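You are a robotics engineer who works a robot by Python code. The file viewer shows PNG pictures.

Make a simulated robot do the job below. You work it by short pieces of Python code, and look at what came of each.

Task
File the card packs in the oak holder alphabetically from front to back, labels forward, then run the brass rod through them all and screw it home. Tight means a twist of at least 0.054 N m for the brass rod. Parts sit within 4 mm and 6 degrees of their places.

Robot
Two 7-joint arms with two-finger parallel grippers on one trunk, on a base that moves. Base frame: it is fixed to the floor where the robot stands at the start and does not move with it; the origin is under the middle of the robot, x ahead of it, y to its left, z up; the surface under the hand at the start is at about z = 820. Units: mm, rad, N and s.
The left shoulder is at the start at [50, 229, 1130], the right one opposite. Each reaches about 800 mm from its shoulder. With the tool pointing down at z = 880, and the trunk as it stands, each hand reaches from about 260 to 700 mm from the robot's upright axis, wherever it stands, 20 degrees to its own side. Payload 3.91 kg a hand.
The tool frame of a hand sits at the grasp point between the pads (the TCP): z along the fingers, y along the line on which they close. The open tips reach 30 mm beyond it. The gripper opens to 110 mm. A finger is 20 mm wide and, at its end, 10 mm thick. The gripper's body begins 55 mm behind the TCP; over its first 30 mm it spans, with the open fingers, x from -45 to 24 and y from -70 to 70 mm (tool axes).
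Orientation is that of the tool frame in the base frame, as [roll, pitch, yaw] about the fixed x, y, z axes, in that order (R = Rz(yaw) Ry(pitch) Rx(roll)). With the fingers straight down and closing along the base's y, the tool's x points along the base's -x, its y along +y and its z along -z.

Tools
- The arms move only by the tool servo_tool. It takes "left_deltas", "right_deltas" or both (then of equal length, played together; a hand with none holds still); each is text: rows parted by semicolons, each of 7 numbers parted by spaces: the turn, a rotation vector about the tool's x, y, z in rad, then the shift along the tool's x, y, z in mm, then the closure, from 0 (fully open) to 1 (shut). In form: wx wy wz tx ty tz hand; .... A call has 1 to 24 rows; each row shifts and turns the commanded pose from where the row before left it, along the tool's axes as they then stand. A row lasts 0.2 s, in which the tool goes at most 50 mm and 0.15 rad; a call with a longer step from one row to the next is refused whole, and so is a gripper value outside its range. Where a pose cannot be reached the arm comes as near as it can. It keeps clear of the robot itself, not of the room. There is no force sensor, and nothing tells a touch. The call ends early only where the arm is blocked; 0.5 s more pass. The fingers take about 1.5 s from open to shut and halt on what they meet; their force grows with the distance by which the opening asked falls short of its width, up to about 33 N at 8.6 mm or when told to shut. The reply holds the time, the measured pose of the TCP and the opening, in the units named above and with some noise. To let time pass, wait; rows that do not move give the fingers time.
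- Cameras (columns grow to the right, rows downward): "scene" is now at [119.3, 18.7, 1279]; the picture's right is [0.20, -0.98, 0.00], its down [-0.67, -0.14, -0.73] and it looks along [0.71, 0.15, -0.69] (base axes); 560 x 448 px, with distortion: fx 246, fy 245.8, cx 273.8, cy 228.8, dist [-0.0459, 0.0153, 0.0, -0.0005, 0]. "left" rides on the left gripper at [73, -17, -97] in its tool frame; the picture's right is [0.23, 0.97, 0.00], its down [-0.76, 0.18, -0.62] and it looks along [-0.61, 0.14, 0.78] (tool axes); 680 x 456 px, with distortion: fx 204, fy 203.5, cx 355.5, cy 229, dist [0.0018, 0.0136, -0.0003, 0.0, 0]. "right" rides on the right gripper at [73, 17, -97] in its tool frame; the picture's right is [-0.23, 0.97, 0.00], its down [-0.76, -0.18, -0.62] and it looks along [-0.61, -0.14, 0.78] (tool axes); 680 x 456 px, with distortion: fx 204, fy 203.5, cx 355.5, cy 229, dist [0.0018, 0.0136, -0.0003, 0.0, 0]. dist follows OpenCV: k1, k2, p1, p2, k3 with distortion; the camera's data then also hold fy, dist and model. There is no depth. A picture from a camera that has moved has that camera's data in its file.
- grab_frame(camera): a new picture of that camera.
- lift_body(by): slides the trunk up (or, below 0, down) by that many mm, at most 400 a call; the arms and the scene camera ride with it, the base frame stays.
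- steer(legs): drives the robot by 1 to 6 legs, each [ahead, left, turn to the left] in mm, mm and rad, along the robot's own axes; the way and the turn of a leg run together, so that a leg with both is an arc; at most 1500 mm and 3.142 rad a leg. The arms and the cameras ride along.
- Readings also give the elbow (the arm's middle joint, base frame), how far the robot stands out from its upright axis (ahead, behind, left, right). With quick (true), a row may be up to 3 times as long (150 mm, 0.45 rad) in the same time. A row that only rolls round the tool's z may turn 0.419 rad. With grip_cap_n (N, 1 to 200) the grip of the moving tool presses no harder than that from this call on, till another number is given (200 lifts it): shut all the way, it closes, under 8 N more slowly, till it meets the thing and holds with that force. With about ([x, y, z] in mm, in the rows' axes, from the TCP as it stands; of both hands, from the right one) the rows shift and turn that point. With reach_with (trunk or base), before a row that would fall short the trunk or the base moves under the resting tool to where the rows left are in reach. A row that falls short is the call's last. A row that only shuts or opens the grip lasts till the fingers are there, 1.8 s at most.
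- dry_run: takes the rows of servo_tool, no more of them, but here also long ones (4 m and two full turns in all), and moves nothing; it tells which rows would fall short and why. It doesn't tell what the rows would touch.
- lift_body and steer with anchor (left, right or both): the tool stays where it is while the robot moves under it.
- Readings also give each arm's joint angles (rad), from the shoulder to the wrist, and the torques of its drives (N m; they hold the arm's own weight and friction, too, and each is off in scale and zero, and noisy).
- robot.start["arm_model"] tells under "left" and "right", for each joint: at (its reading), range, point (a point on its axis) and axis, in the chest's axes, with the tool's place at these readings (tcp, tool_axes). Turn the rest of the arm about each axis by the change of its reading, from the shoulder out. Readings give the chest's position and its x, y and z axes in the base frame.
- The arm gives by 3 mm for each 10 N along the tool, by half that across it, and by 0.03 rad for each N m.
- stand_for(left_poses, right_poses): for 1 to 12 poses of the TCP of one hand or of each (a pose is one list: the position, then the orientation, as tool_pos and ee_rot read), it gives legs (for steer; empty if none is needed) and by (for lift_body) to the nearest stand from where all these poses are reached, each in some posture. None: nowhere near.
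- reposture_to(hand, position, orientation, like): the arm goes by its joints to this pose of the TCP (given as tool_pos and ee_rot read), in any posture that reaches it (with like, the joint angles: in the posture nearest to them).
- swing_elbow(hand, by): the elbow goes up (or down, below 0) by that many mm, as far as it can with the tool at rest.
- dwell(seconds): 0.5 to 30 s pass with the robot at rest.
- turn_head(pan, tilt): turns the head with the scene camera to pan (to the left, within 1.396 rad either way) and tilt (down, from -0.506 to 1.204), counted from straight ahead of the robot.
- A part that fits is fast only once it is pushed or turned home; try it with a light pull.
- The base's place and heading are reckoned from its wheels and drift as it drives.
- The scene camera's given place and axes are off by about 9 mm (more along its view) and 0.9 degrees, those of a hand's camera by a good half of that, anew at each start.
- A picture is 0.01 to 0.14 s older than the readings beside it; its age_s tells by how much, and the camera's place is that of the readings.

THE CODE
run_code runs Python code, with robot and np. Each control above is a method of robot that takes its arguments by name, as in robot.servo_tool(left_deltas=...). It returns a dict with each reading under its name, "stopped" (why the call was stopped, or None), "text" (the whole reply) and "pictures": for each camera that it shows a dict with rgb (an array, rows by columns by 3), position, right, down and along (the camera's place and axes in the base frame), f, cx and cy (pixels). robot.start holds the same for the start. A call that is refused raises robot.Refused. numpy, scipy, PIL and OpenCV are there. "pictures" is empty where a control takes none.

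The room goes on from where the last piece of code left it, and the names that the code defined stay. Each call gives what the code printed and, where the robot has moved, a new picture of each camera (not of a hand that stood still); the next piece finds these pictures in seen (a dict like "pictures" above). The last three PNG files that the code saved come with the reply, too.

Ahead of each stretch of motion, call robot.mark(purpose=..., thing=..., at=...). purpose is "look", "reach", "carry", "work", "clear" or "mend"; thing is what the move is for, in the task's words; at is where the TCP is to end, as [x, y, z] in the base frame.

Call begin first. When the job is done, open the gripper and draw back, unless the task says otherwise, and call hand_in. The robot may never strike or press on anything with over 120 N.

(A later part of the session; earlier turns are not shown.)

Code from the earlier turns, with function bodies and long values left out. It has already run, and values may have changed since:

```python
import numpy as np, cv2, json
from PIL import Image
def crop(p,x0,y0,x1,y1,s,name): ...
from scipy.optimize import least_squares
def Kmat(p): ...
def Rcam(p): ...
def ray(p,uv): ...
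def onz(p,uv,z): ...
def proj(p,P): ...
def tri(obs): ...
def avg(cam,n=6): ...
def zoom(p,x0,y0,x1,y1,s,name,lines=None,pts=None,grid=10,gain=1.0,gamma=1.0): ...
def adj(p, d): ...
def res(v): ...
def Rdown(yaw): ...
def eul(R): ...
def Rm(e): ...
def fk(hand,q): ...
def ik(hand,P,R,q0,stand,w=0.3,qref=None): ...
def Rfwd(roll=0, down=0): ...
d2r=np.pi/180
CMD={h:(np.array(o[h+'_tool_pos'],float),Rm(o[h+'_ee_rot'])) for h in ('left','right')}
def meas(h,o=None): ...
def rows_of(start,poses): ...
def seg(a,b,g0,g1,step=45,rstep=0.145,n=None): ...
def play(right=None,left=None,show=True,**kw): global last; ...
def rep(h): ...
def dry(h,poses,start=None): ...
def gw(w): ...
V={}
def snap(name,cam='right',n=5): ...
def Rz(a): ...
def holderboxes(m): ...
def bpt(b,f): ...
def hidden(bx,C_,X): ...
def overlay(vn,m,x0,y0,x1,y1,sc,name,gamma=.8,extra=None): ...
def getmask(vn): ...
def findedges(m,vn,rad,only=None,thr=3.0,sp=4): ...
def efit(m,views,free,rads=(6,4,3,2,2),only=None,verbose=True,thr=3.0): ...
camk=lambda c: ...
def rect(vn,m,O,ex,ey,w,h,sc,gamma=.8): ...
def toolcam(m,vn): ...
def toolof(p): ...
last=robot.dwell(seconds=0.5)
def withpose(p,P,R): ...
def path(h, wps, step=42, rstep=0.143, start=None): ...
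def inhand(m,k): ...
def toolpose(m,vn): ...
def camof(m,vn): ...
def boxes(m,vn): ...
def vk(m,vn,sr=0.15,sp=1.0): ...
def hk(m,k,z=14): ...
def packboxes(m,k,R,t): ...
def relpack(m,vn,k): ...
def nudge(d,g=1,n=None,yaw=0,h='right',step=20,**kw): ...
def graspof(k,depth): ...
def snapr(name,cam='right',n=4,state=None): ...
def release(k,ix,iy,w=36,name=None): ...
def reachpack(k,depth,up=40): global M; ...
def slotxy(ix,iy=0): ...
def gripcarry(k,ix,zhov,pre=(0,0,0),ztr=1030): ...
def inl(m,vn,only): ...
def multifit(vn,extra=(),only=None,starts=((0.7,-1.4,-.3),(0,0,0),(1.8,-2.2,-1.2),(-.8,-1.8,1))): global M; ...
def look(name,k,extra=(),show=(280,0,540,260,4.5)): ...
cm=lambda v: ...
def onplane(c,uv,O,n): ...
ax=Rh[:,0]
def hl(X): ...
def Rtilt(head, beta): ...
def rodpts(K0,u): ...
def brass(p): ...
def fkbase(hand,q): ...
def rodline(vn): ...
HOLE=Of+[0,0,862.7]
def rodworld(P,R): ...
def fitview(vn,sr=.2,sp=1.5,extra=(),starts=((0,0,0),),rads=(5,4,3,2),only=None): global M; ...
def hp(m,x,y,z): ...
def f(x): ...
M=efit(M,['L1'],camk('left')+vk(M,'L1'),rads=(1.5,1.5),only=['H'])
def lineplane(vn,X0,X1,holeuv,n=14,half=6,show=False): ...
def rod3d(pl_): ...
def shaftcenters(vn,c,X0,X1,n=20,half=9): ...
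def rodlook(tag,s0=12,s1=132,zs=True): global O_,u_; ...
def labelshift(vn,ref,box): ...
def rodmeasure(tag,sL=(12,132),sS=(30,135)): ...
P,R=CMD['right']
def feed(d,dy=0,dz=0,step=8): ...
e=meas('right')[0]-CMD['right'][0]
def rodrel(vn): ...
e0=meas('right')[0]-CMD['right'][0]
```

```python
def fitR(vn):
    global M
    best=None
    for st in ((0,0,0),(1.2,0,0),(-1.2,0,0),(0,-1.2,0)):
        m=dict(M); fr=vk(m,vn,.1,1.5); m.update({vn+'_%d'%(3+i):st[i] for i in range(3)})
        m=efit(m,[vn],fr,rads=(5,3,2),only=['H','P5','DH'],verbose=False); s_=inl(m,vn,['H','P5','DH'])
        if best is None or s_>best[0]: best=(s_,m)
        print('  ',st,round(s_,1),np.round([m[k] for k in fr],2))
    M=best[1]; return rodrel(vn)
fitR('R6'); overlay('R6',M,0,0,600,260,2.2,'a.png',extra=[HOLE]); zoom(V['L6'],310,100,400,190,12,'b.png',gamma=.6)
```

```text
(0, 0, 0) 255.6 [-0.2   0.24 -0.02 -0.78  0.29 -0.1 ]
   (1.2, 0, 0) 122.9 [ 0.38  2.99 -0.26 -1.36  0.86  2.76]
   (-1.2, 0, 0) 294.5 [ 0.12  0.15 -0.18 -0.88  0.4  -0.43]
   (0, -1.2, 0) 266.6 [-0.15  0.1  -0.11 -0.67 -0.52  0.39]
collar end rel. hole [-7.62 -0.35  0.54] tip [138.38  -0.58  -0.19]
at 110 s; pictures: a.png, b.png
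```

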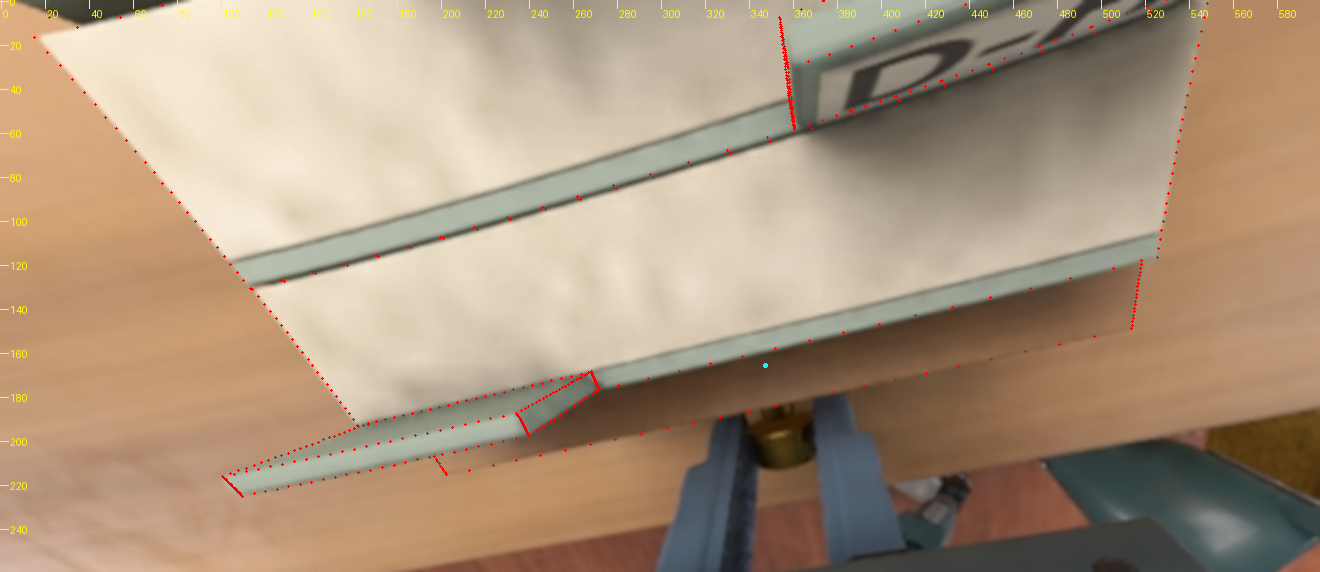

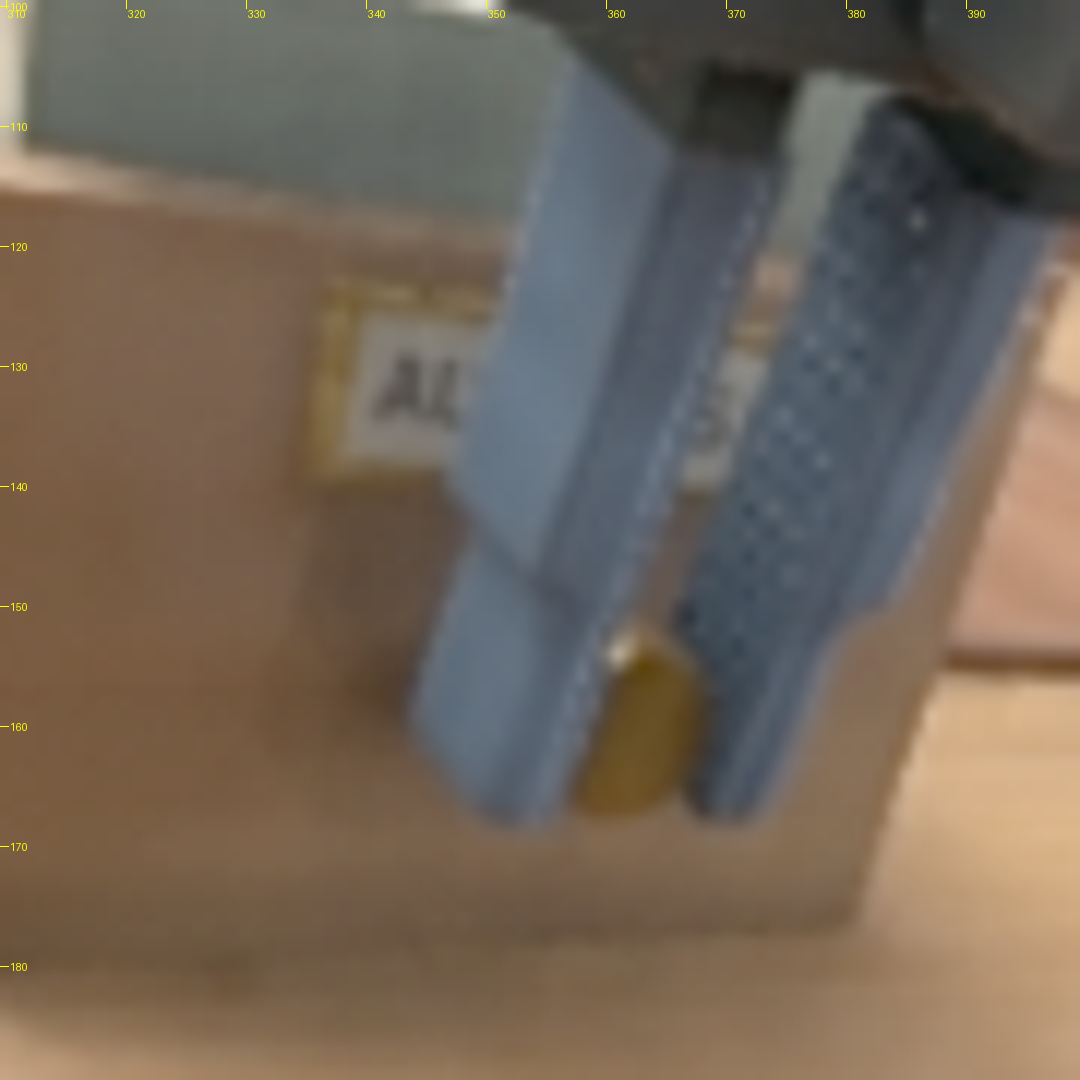

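```python
feed(3,dy=0.3,step=1.0); rodlook('7b',zs=False); fitR('R7b')
print('holder shift px',labelshift('L7b','L1',(268,80,330,182)))
a=np.concatenate([V[k]['rgb'][130:230,300:420] for k in ('R5','R6','R7b')],1)
Image.fromarray((255*(a/255.)**.7).astype(np.uint8)).resize((360*4,100*4),Image.BICUBIC).save('a.png')
```

```text
right t 111.1 pos [402.  237.9 883.8] err [1.9 0.8 0.9] rot err deg [0.15 0.09 0.07] w 20.6 q [1.595, 0.656, -1.808, 1.967, -1.772, 1.471, 2.311] tq [12.82, 1.39, 6.24, 0.44, -0.03, 0.13, -0.24] elb [544.1, 1.0, 1133.8] chest [38.2, -20.3, 1134.9]
tip by readings rel. hole [142.3  -0.6   1.5]
   (0, 0, 0) 298.9 [-0.61  0.03 -0.11 -0.23 -0.19 -0.41]
   (1.2, 0, 0) 146.3 [-1.73  1.76  0.41 -0.51  0.12  1.41]
   (-1.2, 0, 0) 328.2 [ 0.02  0.02 -0.26 -0.35  0.28 -0.92]
   (0, -1.2, 0) 296.9 [-0.63  0.07 -0.1  -0.26 -0.31 -0.29]
collar end rel. hole [-4.34  0.28  0.59] tip [141.66  -0.17   0.29]
holder shift px [0.18641043 0.0329248 ]
at 111 s; pictures: scene, a.png
```

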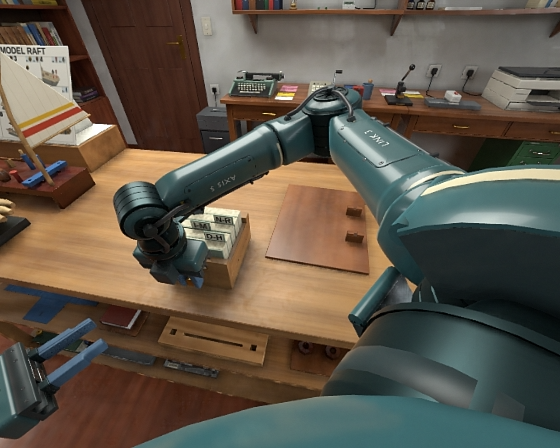

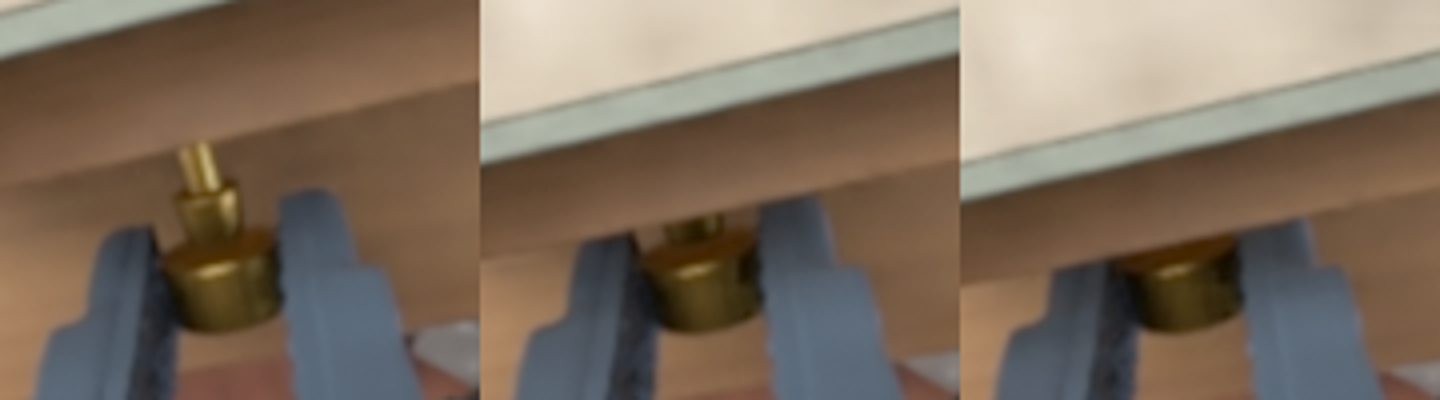

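```python
stand=(38.2,-20.4,0.966,1135)
Rs=lambda roll: Rz(M['ha']*d2r)@Rfwd(roll)
ql=np.array(last['left_joint angles'])
PRE=HOLE-ax*110
for q0 in ([.85,.5,-1.5,1.8,1.4,.5,2.7],[1.0,.6,-1.6,1.8,1.4,.6,2.7],[.6,.45,-1.3,1.8,1.8,.4,2.7]):
  for P_ in (PRE,HOLE-ax*35):
    for roll in (0,-.3):
        q,e,er,el=ik('left',P_,Rs(roll),np.array(q0),stand); print(roll,q.round(2),round(e,1),round(er,3),el.round(0))
P,R=CMD['right']; PARK=np.array([372,135,992.])
pr=path('right',[(P+[-6,0,30],R,gw(36)),(P+[-14,-15,75],R,gw(40)),(PARK,R,gw(40))]); dry('right',pr)
```

```text
0 [ 0.71  0.53 -1.62  1.94  2.01  0.55  1.87] 0.0 0.0 [-133.  378.  923.]
-0.3 [ 0.71  0.53 -1.62  1.94  2.01  0.55  2.17] 0.0 0.0 [-133.  378.  923.]
0 [ 0.77  0.31 -1.59  1.7   2.09  0.51  1.87] 0.0 0.0 [-65. 367. 919.]
-0.3 [ 0.77  0.31 -1.59  1.71  2.09  0.51  2.16] 0.0 0.0 [-65. 367. 919.]
0 [ 0.8   0.52 -1.72  1.94  2.01  0.62  1.93] 0.0 0.0 [-121.  392.  939.]
-0.3 [ 0.8   0.52 -1.72  1.94  2.01  0.62  2.23] 0.0 0.0 [-121.  392.  939.]
0 [ 0.85  0.31 -1.68  1.7   2.09  0.57  1.94] 0.0 0.0 [-55. 379. 934.]
-0.3 [ 0.85  0.31 -1.68  1.71  2.09  0.57  2.24] 0.0 0.0 [-55. 379. 934.]
0 [ 0.54  0.52 -1.43  1.94  2.04  0.41  1.72] 0.0 0.0 [-152.  348.  897.]
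-0.3 [ 0.54  0.52 -1.42  1.94  2.04  0.41  2.02] 0.0 0.0 [-152.  348.  897.]
0 [ 0.63  0.3  -1.43  1.7   2.12  0.39  1.7 ] 0.0 0.0 [-80. 341. 893.]
-0.3 [ 0.63  0.3  -1.43  1.71  2.12  0.39  2.  ] 0.0 0.0 [-80. 341. 893.]
every row is in reach
at 111 s; pictures: scene
```

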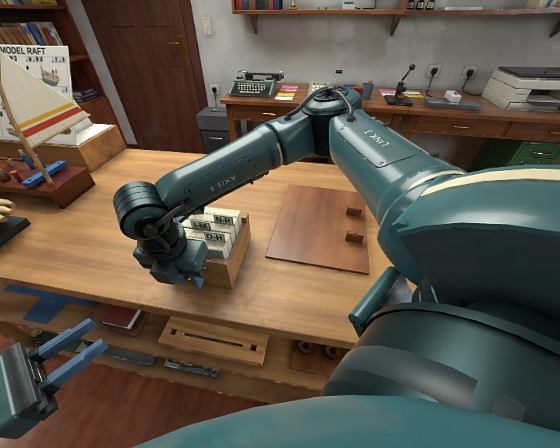

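```python
robot.mark(purpose='clear',thing='brass rod',at=list(PARK))
P,R=CMD['right']
play(right=[(P,R,gw(36))],show=False)
pr=path('right',[(P+[-3,0,22],R,gw(36)),(P+[-12,-12,72],R,gw(40)),(PARK,R,gw(40))],step=36)
play(right=pr)
snapr('R8'); snapr('L8','left'); snapr('s8','scene',5)
qL,e,er,el=ik('left',PRE,Rs(-0.85),np.array([.85,.55,-1.75,1.9,2.0,.62,2.8]),stand); print(qL.round(2),el)
print([fkbase('left',ql+(qL-ql)*s_)[0].round(0).tolist() for s_ in np.linspace(0,1,7)])
overlay('R8',M,60,0,420,220,3.5,'a.png',extra=[HOLE]); zoom(V['L8'],330,132,390,182,18,'b.png',gamma=.6)
```

```text
right t 113.4 pos [371.9 133.2 993.9] err [-0.1 -1.8  1.9] rot err deg [ 0.37 -0.03  0.05] w 39.4 q [1.833, 0.888, -1.642, 2.388, -1.477, 1.674, 2.461] tq [8.06, -0.41, 4.19, -1.0, -0.01, 0.15, -0.2] elb [558.1, -73.0, 1186.0] chest [37.5, -20.9, 1131.3]
[ 0.83  0.52 -1.75  1.94  2.01  0.64  2.8 ] [-118.0616071   395.10658993  942.97699215]
[[245.0, 354.0, 882.0], [261.0, 325.0, 920.0], [275.0, 311.0, 945.0], [290.0, 303.0, 951.0], [305.0, 293.0, 937.0], [316.0, 273.0, 906.0], [316.0, 238.0, 863.0]]
at 113 s; pictures: scene, right, left, a.png, b.png
```

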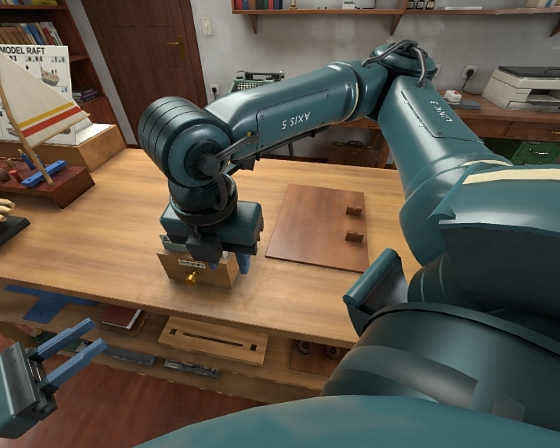

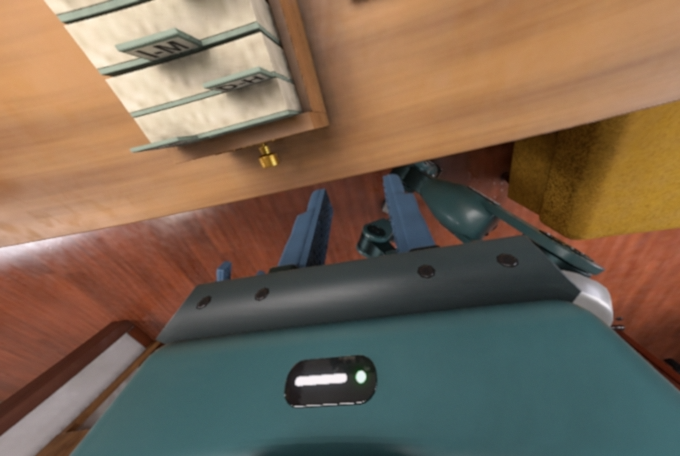

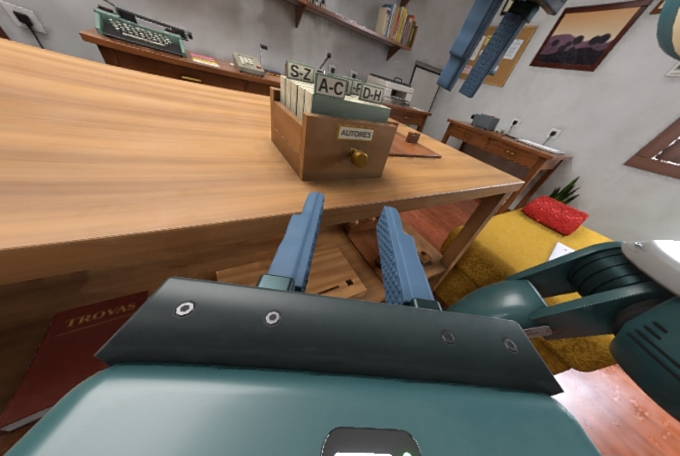

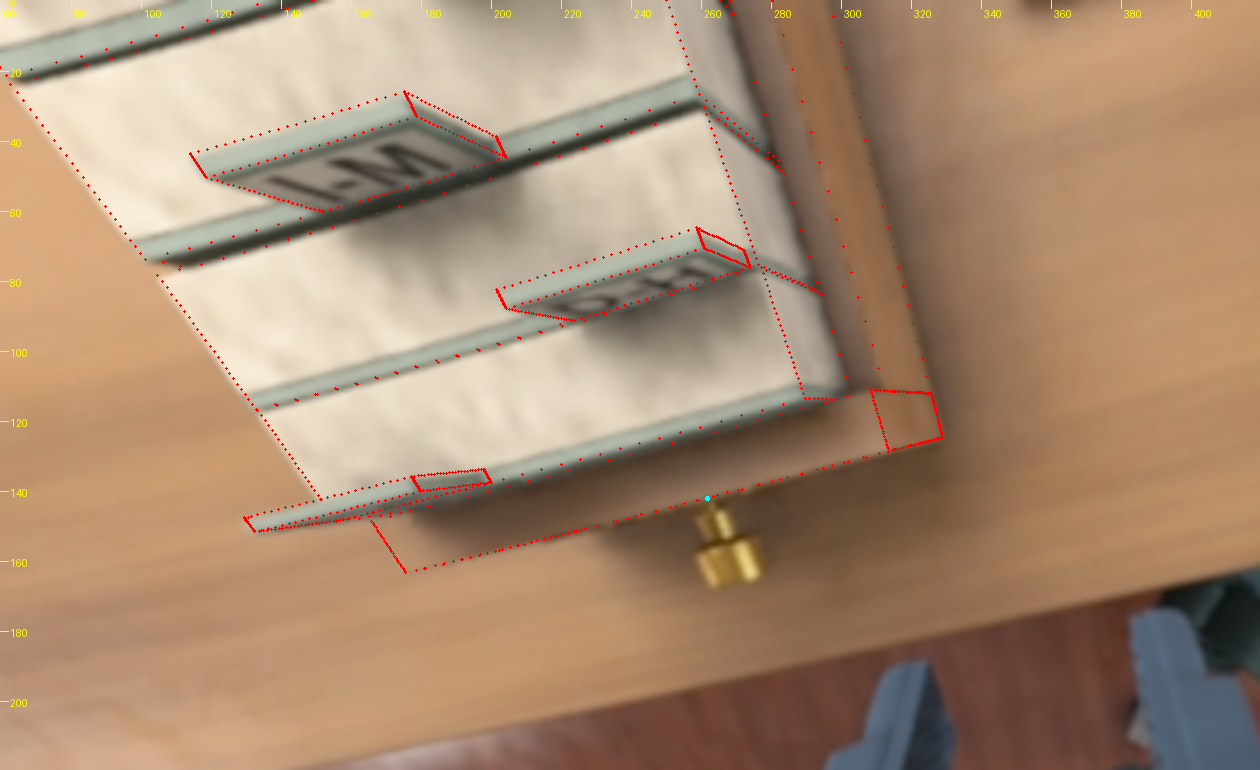

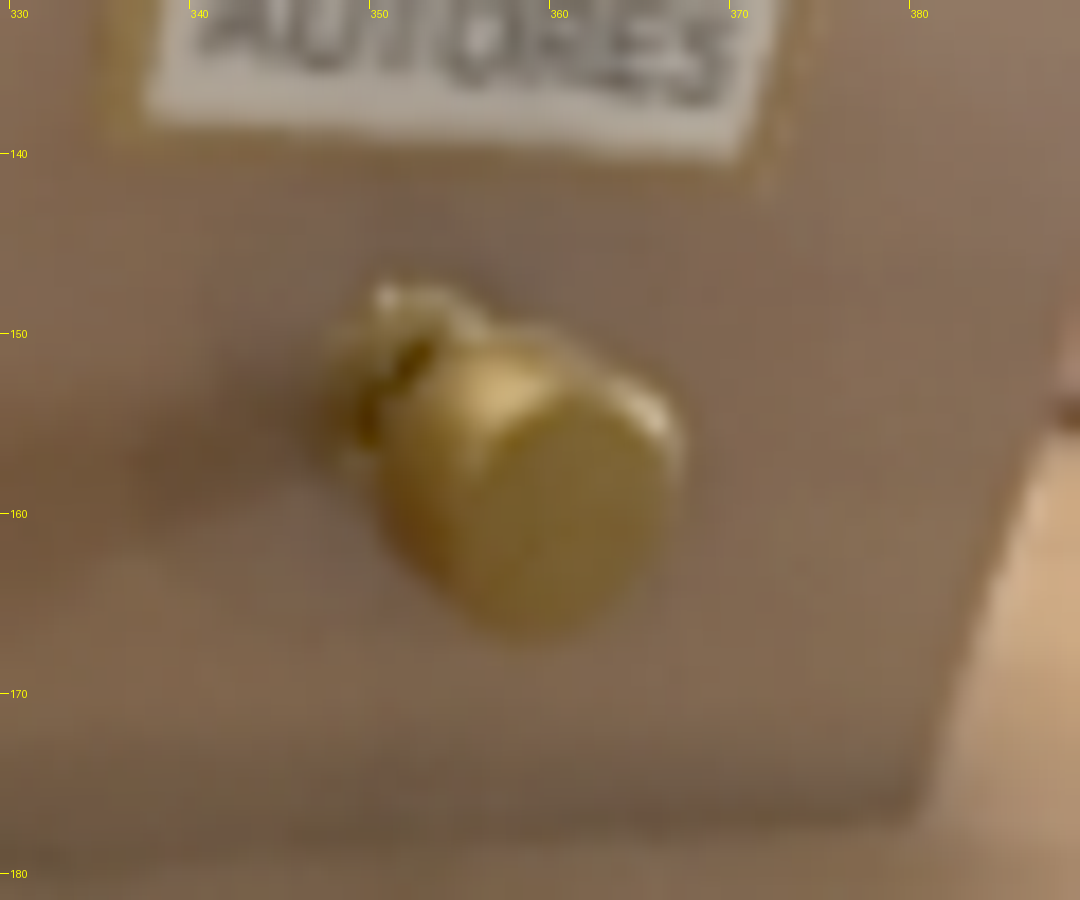

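```python
ROLL=-0.85
robot.mark(purpose='reach',thing='brass rod',at=list((HOLE-ax*37).round()))
last=robot.reposture_to(hand='left',position=[float(x) for x in PRE],orientation=[float(x) for x in eul(Rs(ROLL))],like=[float(x) for x in qL])
CMD['left']=(PRE.copy(),Rs(ROLL)); print(last['stopped']); rep('left'); rep('right')
snapr('L9','left'); snapr('R9'); snapr('s9','scene',5)
def knobpts(gap):
    a=Rz(M['ha']*d2r)[:,1];b_=np.array([0,0,1.]);out=[]
    for s_,r_ in ((gap+21.5,10.5),(gap+10,10.5)):
        out+=[HOLE-ax*s_+r_*(np.cos(t)*a+np.sin(t)*b_) for t in np.linspace(0,2*np.pi,24,endpoint=False)]
    return out
overlay('L9',M,220,0,500,260,4.5,'a.png',extra=knobpts(4.3))
```

```text
None
left t 119.0 pos [317.1 237.8 863.7] err [ 0.7 -0.4  1. ] rot err deg [-0.16 -0.08  0.25] w 40.1 q [0.742, 0.525, -1.655, 1.939, 2.012, 0.578, 2.738] tq [7.02, -0.84, 6.69, 4.93, -0.59, 0.35, 0.03] elb [-129.3, 381.9, 924.8] chest [38.0, -21.9, 1134.2]
right t 119.0 pos [372.9 134.3 992.6] err [ 0.9 -0.7  0.6] rot err deg [0.09 0.09 0.  ] w 39.4 q [1.827, 0.887, -1.648, 2.384, -1.48, 1.672, 2.459] tq [8.26, -0.32, 4.42, -0.99, -0.11, 0.09, -0.16] elb [558.4, -70.5, 1187.5] chest [38.0, -21.9, 1134.2]
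at 119 s; pictures: scene, left, a.png
```

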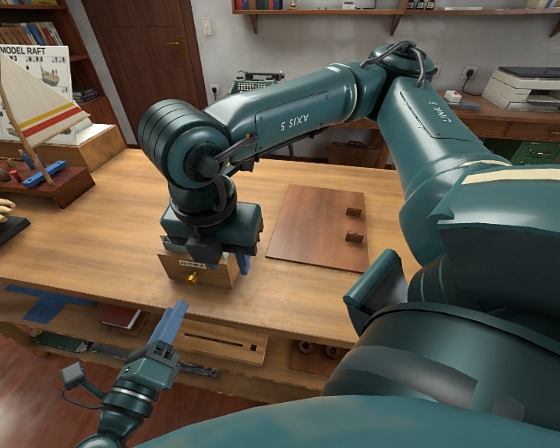

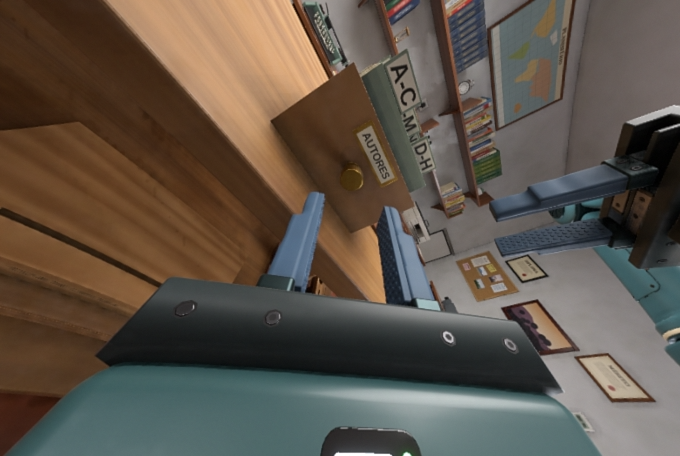

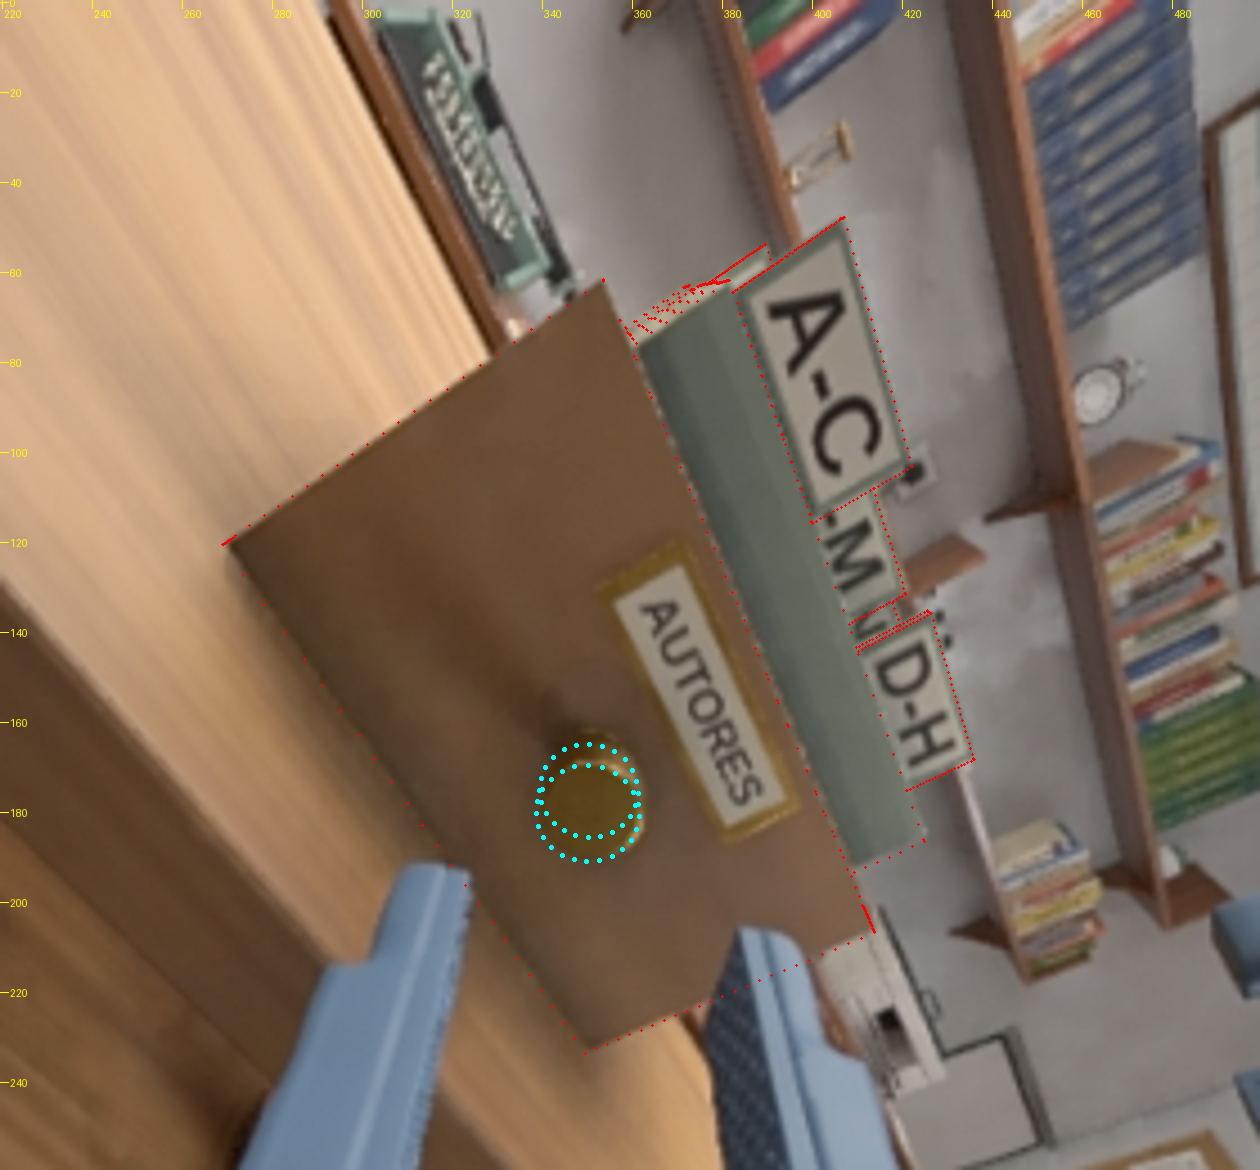

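```python
P,R=CMD['left']; tgt=HOLE-ax*39.5+[0,0.2,-0.3]
p=[(P+(tgt-P)*s_,R,gw(w_)) for s_,w_ in ((.25,38),(.55,36),(.8,34),(.94,33),(1,33))]
play(left=p); rep('right')
snapr('L10','left'); snapr('R10'); snapr('s10','scene',5)
overlay('L10',M,280,130,430,260,8,'a.png',extra=knobpts(4.3),gamma=.6)
zoom(V['R10'],225,125,315,215,12,'b.png',gamma=.7)
```

```text
left t 120.2 pos [387.4 238.5 862. ] err [ 0.5  0.6 -0.4] rot err deg [-0.16 -0.29  0.12] w 33.7 q [0.737, 0.326, -1.559, 1.721, 2.075, 0.489, 2.695] tq [8.94, -1.69, 6.84, 5.14, -0.33, 0.24, 0.0] elb [-73.2, 361.1, 911.1] chest [38.1, -21.9, 1134.4]
right t 120.2 pos [372.9 134.3 992.6] err [ 0.9 -0.7  0.6] rot err deg [0.09 0.09 0.  ] w 39.4 q [1.827, 0.887, -1.648, 2.384, -1.482, 1.672, 2.459] tq [8.68, 0.13, 4.36, -0.86, -0.11, 0.08, -0.15] elb [558.4, -70.5, 1187.5] chest [38.1, -21.9, 1134.4]
at 120 s; pictures: scene, left, a.png, b.png
```

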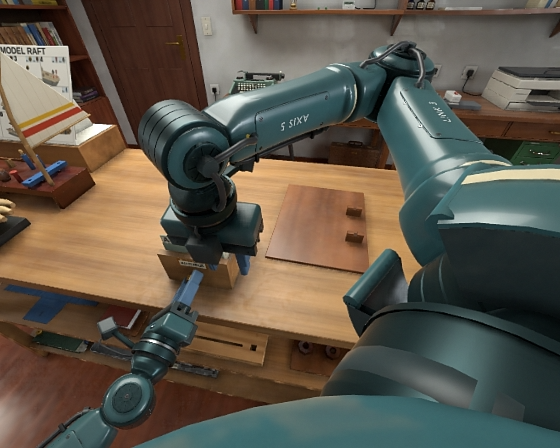

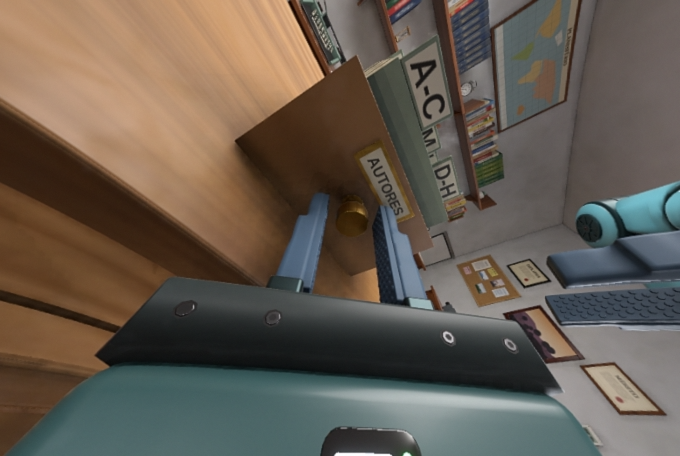

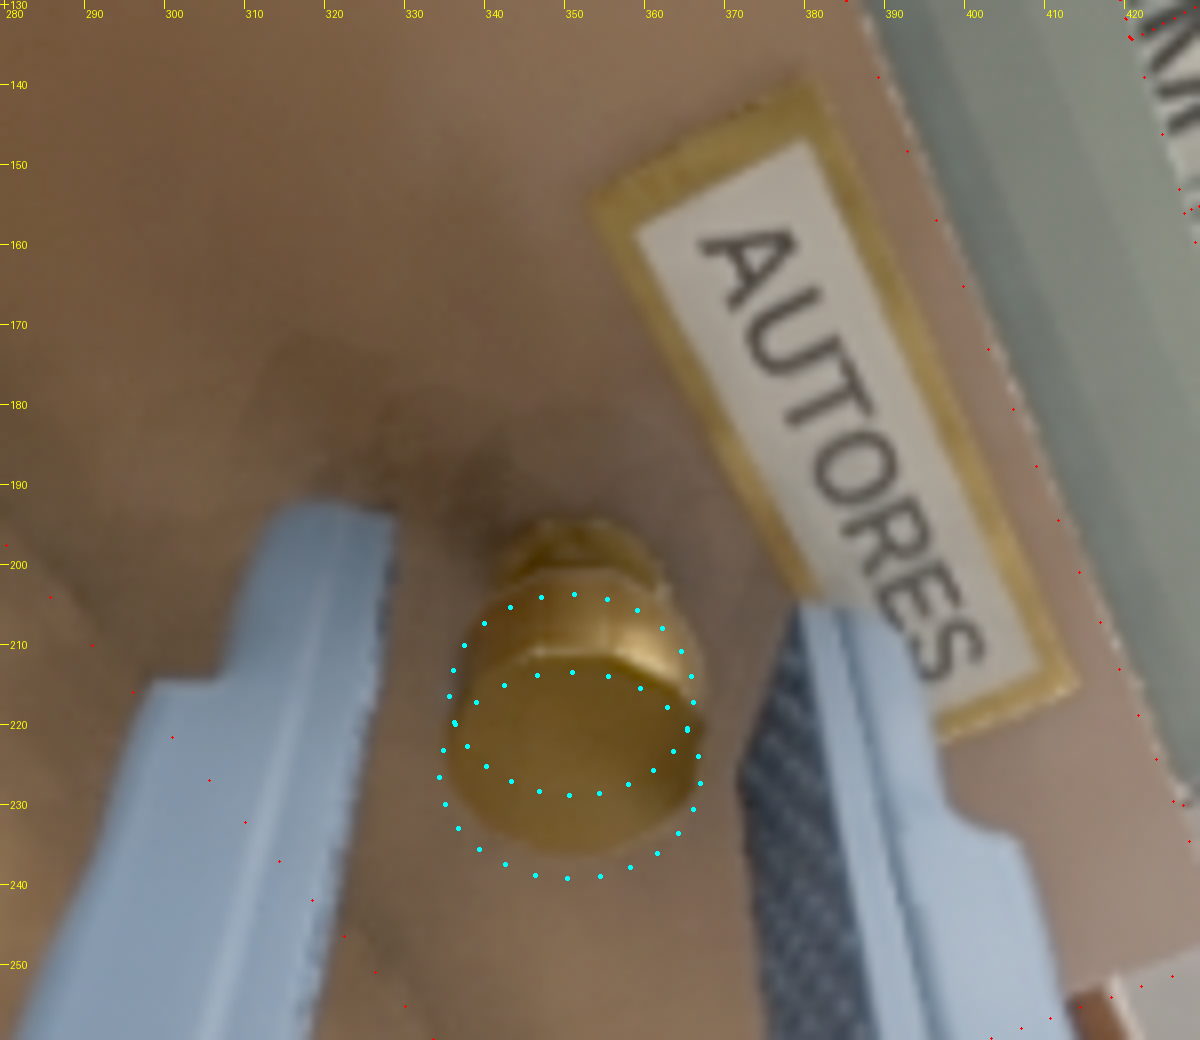

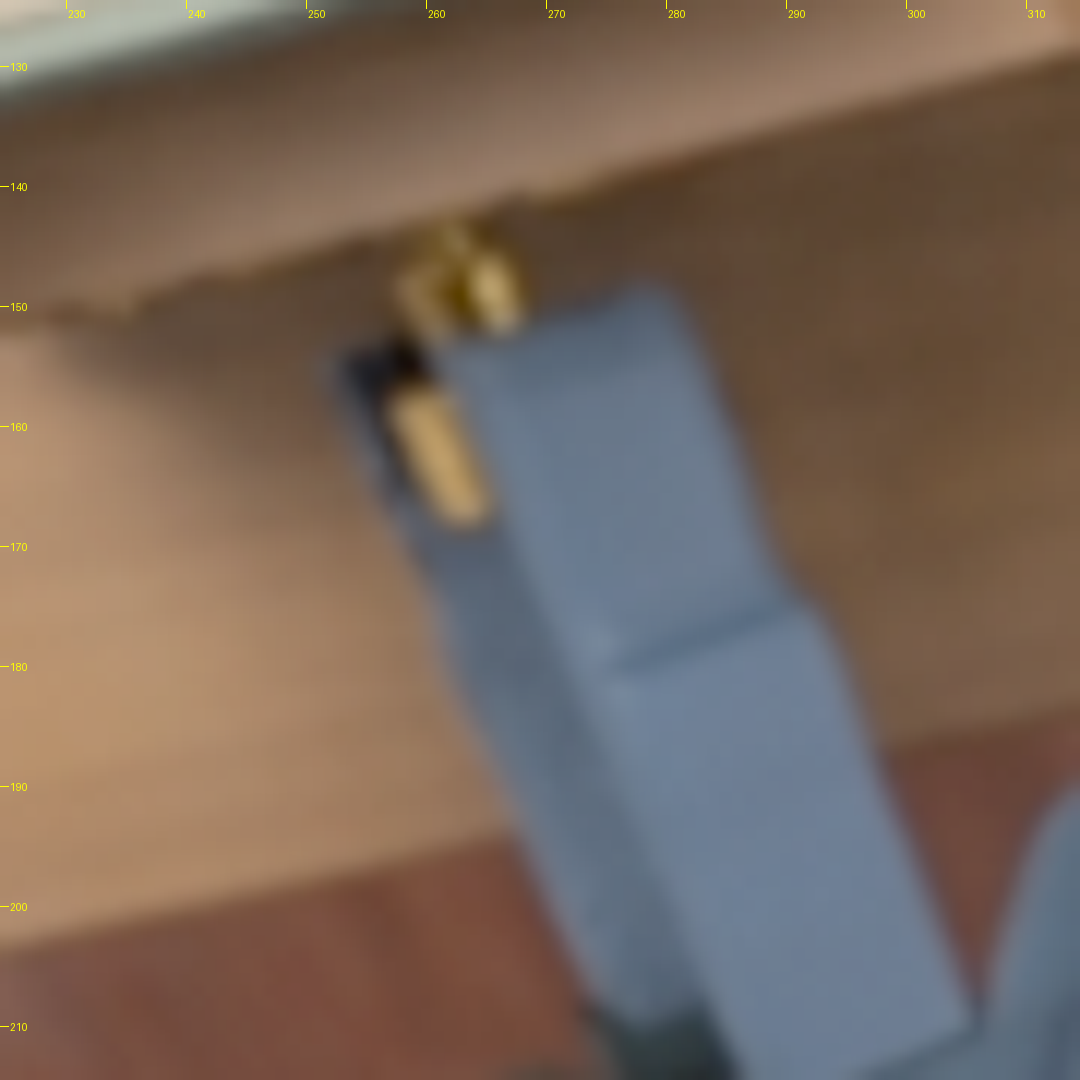

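```python
tipsL=[('L10',(9.7,-17.4),(329,194)),('L10',(9.7,17.4),(379.5,204.5)),('L10',(-9.7,17.4),(371.5,226.5)),('L9',(9.7,-20.6),(323.9,193.5)),('L9',(9.7,20.6),(383.9,205.7)),('L9',(-9.7,20.6),(376.2,227.3)),('Aleft',(9.7,-55.5),(269.5,183.2)),('Aleft',(-9.7,-55.5),(270.3,207.5))]
cT=toolcam({**M,**{k:0 for k in M if k.startswith('L10_')}},'L10')
f=lambda x: np.concatenate([proj(cT,np.array([xy[0],xy[1],29.7])+x)[0]-uv for vn,xy,uv in tipsL])
so=least_squares(f,np.zeros(3)); print('apparent finger offset',so.x.round(2),so.fun.round(1)); FOFF=so.x
for z in (12,14,16): print(z,(onplane(cT,(351.3,223.6),np.array([0,0,z])+FOFF,np.array([0,0,1.]))-FOFF).round(2),np.linalg.norm(onplane(cT,(335.2,223),np.array([0,0,z])+FOFF,np.array([0,0,1.]))-onplane(cT,(367.5,224),np.array([0,0,z])+FOFF,np.array([0,0,1.]))).round(2))
fitview('R10',rads=(3,2),starts=((0,0,0),(1,0,0),(0,-1,0)),only=['H','P5','DH','IM'])
cR_=camof(M,'R10'); Rh=Rz(M['ha']*d2r)
print('knob rear',(Rh.T@(onz(cR_,(263.5,168.3),870)-HOLE)).round(1),'tip',(Rh.T@(onz(cR_,(270,151.5),880)-HOLE)).round(1),'collar',(Rh.T@(onz(cR_,(262,146),863)-HOLE)).round(1))
print('tool by reading rel hole',(Rh.T@(meas('left')[0]-HOLE)).round(1), 'tool axes',meas('left')[1].round(2))
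```

```text
apparent finger offset [ 1.56  0.68 -0.21] [ 0.1  0.5 -0.1  0.2  0.2 -0.   0.3  0.1 -0.  -0.1 -0.4 -0.1 -0.1 -0.7
 -0.   0.3]
12 [ 2.46 -0.5  12.  ] 20.24
14 [ 1.   -0.21 14.  ] 20.63
16 [-0.46  0.08 16.  ] 21.03
   R10 (0, 0, 0) 302.7 [-0.01 -0.11 -0.03 -0.2  -0.39 -0.48]
   R10 (1, 0, 0) 302.9 [-0.02 -0.1  -0.04 -0.19 -0.31 -0.47]
   R10 (0, -1, 0) 303.0 [-0.   -0.11 -0.03 -0.2  -0.42 -0.46]
knob rear [-26.1   5.7   7.3] tip [-10.2 -14.4  17.3] collar [-3.5  0.1  0.3]
tool by reading rel hole [-39.    0.8  -0.7] tool axes [[ 0.   -0.01  1.  ]
 [ 0.75 -0.66 -0.01]
 [ 0.66  0.75  0.01]]
at 120 s; pictures: none, as the robot has not moved
```

```python
def tq7(n=6):
    v=[robot.dry_run(left_deltas='0 0 0 0 0 0 1') for i in range(1)]
    return v[0].keys()
def roll(ang,fwd,g,rate=0.39,**kw):
    P,R=CMD['left']; n=int(np.ceil(abs(ang)/rate))
    ps=[(P+R[:,2]*fwd*k/n,R@Rz(ang*k/n),g) for k in range(1,n+1)]
    return play(left=ps,**kw)
def gapimg(tag):
    snapr('R'+tag); snapr('L'+tag,'left')
    return (255*(V['R'+tag]['rgb'][132:176,243:287]/255.)**.7).astype(np.uint8),(255*(V['L'+tag]['rgb'][180:246,318:384]/255.)**.6).astype(np.uint8)
def showgaps(tags):
    a=np.concatenate([cv2.resize((255*(V['R'+t]['rgb'][132:176,243:287]/255.)**.7).astype(np.uint8),(396,396),interpolation=cv2.INTER_CUBIC) for t in tags],1)
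    b_=np.concatenate([cv2.resize((255*(V['L'+t]['rgb'][180:246,318:384]/255.)**.6).astype(np.uint8),(396,396),interpolation=cv2.INTER_CUBIC) for t in tags],1)
    Image.fromarray(np.concatenate([a,b_],0)).save('a.png')
robot.mark(purpose='work',thing='brass rod',at=list((HOLE-ax*34.5).round()))
P,R=CMD['left']; P=P+R@[0.9,-0.2,1.3]
play(left=[(P,R,gw(28)),(P,R,1.0)],grip_cap_n=9)
gapimg('11')
P=P+R[:,2]*1.2
play(left=[(P,R,1.0)],show=False)
try: roll(5.45,1.2,1.0)
except robot.Refused as ex: print('refused',ex)
gapimg('12'); showgaps(['10','11','12'])
```

```text
left t 121.5 pos [388.5 238.3 863. ] err [ 0.3 -0.4  0.2] rot err deg [-0.05 -0.21  0.19] w 21.3 q [0.74, 0.325, -1.557, 1.717, 2.082, 0.487, 2.691] tq [8.51, -1.68, 6.38, 4.68, -0.38, 0.28, -0.02] elb [-74.3, 362.2, 911.8] chest [38.0, -21.9, 1134.4]
left t 125.4 pos [388.6 238.4 861.6] err [-2.  -0.3 -1.2] rot err deg [ 0.08 -0.05 -0.08] w 21.2 q [1.283, 0.15, -2.204, 1.709, 2.213, 0.967, -2.286] tq [11.97, -1.86, 9.0, 0.68, -0.57, 0.88, -0.06] elb [20.2, 406.1, 1039.3] chest [38.8, -20.3, 1134.7]
at 125 s; pictures: scene, left, a.png
```

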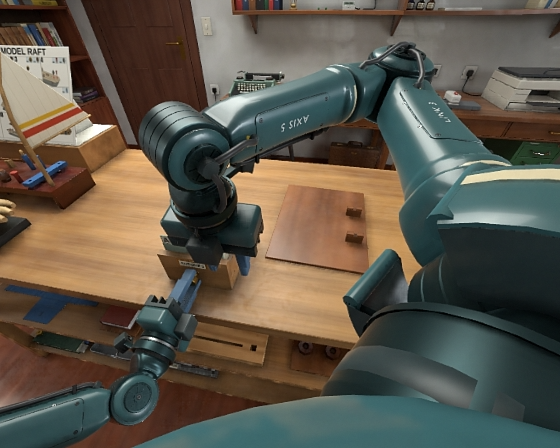

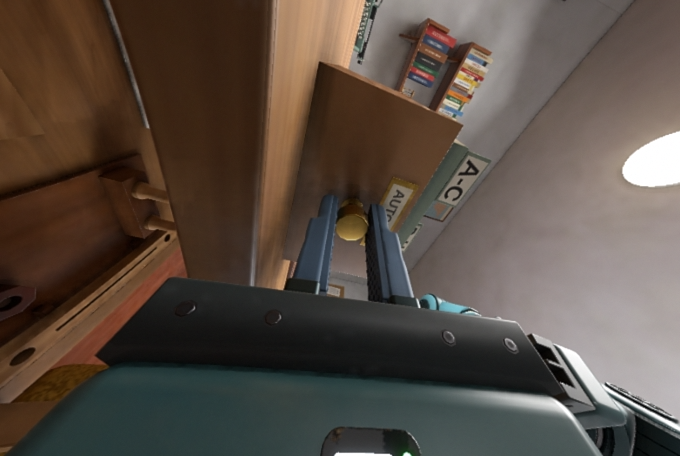

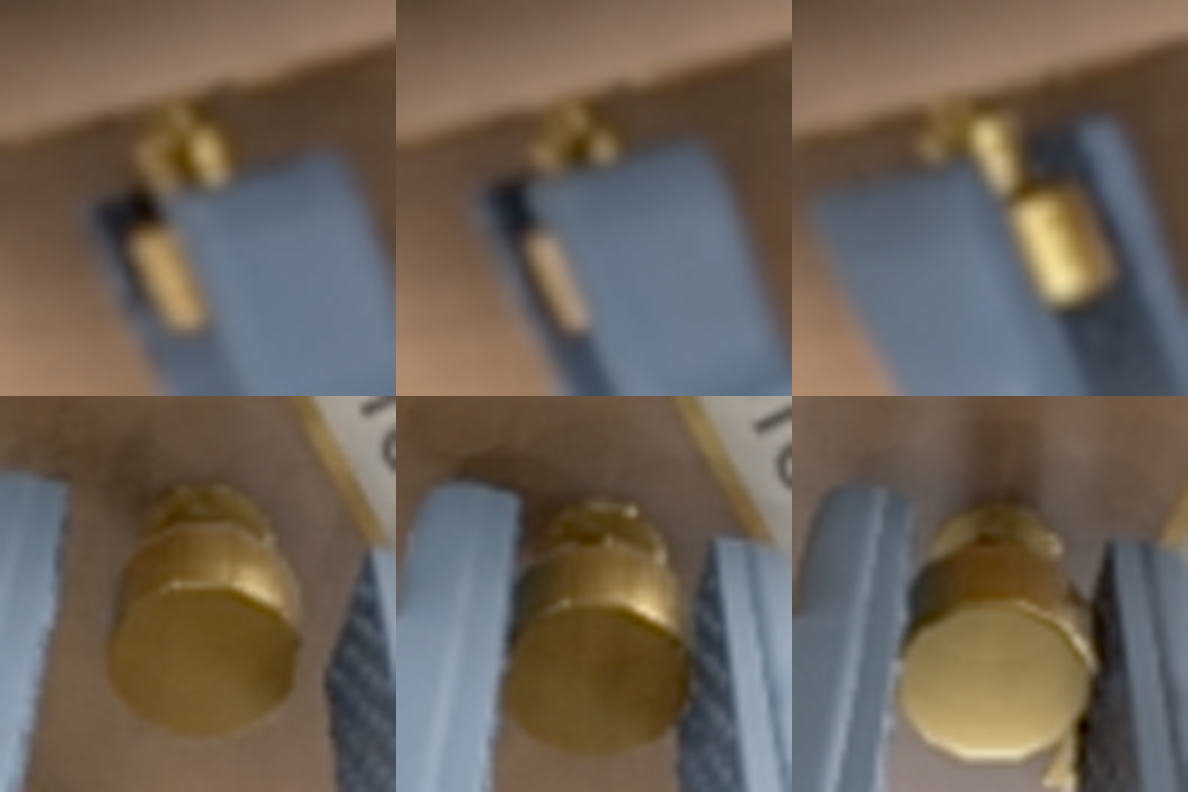

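```python
def strip(vn):
    fitview(vn,rads=(3,2),starts=((0,0,0),(1,0,0),(0,-1,0)),only=['H','P5','DH','IM'])
    # plane through the rod's axis, facing the camera
    c=camof(M,vn); v=c['position']-HOLE; v-=ax*(v@ax); v/=np.linalg.norm(v); lat=np.cross(ax,v)
    im=rect(vn,M,HOLE-lat*20+ax*6,lat,-ax,40,38,10,.7).copy()
    for g_ in (0,10,20): im[int((6+g_)*10),::6]=(255,0,0)
    return im
Image.fromarray(np.concatenate([strip(v) for v in ('R9','R11','R12')],1)).save('b.png')
```

```text
R9 (0, 0, 0) 304.3 [ 0.   -0.11 -0.03 -0.22 -0.45 -0.4 ]
   R9 (1, 0, 0) 304.1 [-0.01 -0.09 -0.04 -0.2  -0.35 -0.4 ]
   R9 (0, -1, 0) 285.6 [-0.   -0.07 -0.04 -0.2  -0.45 -0.29]
   R11 (0, 0, 0) 284.9 [-0.01 -0.07 -0.04 -0.17 -0.33 -0.43]
   R11 (1, 0, 0) 284.7 [-0.02 -0.08 -0.05 -0.18 -0.24 -0.47]
   R11 (0, -1, 0) 285.8 [-0.   -0.07 -0.04 -0.18 -0.37 -0.4 ]
   R12 (0, 0, 0) 297.5 [-0.   -0.11  0.2   0.2  -1.2  -0.55]
   R12 (1, 0, 0) 295.8 [-0.01 -0.1   0.19  0.2  -1.16 -0.53]
   R12 (0, -1, 0) 296.2 [-0.   -0.09  0.19  0.2  -1.26 -0.49]
at 125 s; pictures: b.png
```

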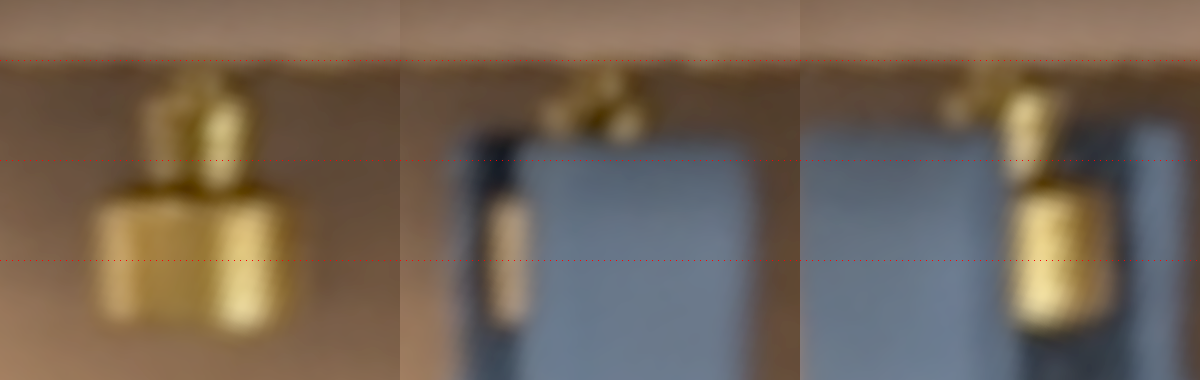

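```python
def stroke(tag,back,fwdang,pull,pre,feedmm):
    P,R=CMD['left']; n=int(np.ceil(back/0.41))
    ps=[(P,R,gw(30))]+[(P-R[:,2]*pull*min(1,k/3),R@Rz(-back*k/n),gw(30)) for k in range(1,n+1)]
    play(left=ps); snapr('R'+tag+'o'); snapr('L'+tag+'o','left')
    P,R=CMD['left']; n=int(np.ceil(fwdang/0.39))
    ps=[(P,R,1.0)]+[(P+R[:,2]*(pre*min(1,k/2)+feedmm*k/n),R@Rz(fwdang*k/n),1.0) for k in range(1,n+1)]
    play(left=ps); snapr('R'+tag); snapr('L'+tag,'left')
def strip(vn):
    global M
    m=dict(M); fr=vk(m,vn,.2,1.5); M=efit(m,[vn],fr,rads=(3,2),only=['H','P5','DH','IM'],verbose=False)
    c=camof(M,vn); v=c['position']-HOLE; v-=ax*(v@ax); v/=np.linalg.norm(v); lat=np.cross(ax,v)
    im=rect(vn,M,HOLE-lat*20+ax*6,lat,-ax,40,38,10,.7).copy()
    for g_ in (0,10,20): im[int((6+g_)*10),::6]=(255,0,0)
    return im
stroke('13',5.45,5.45,2.0,0.6,0.8)
Image.fromarray(np.concatenate([strip(v) for v in ('R12','R13o','R13')],1)).save('b.png'); showgaps(['12','13o','13'])
```

```text
left t 129.1 pos [387.1 238.9 863. ] err [-1.5  0.2  0.2] rot err deg [-0.27  0.05 -0.04] w 30.2 q [0.38, 0.244, -1.127, 1.719, 2.532, 0.185, 1.902] tq [7.32, -1.99, 4.07, 6.87, -0.16, -0.31, 0.03] elb [-99.3, 284.7, 852.7] chest [38.6, -21.5, 1133.7]
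left t 133.2 pos [389.6 240.5 862.8] err [-0.4  1.8 -0. ] rot err deg [0.48 0.24 0.  ] w 21.2 q [1.281, 0.152, -2.197, 1.709, 2.217, 0.962, -2.302] tq [11.66, -1.56, 9.44, 1.21, -0.72, 0.87, -0.01] elb [21.2, 413.3, 1035.8] chest [38.4, -20.5, 1134.9]
at 133 s; pictures: scene, b.png, a.png
```

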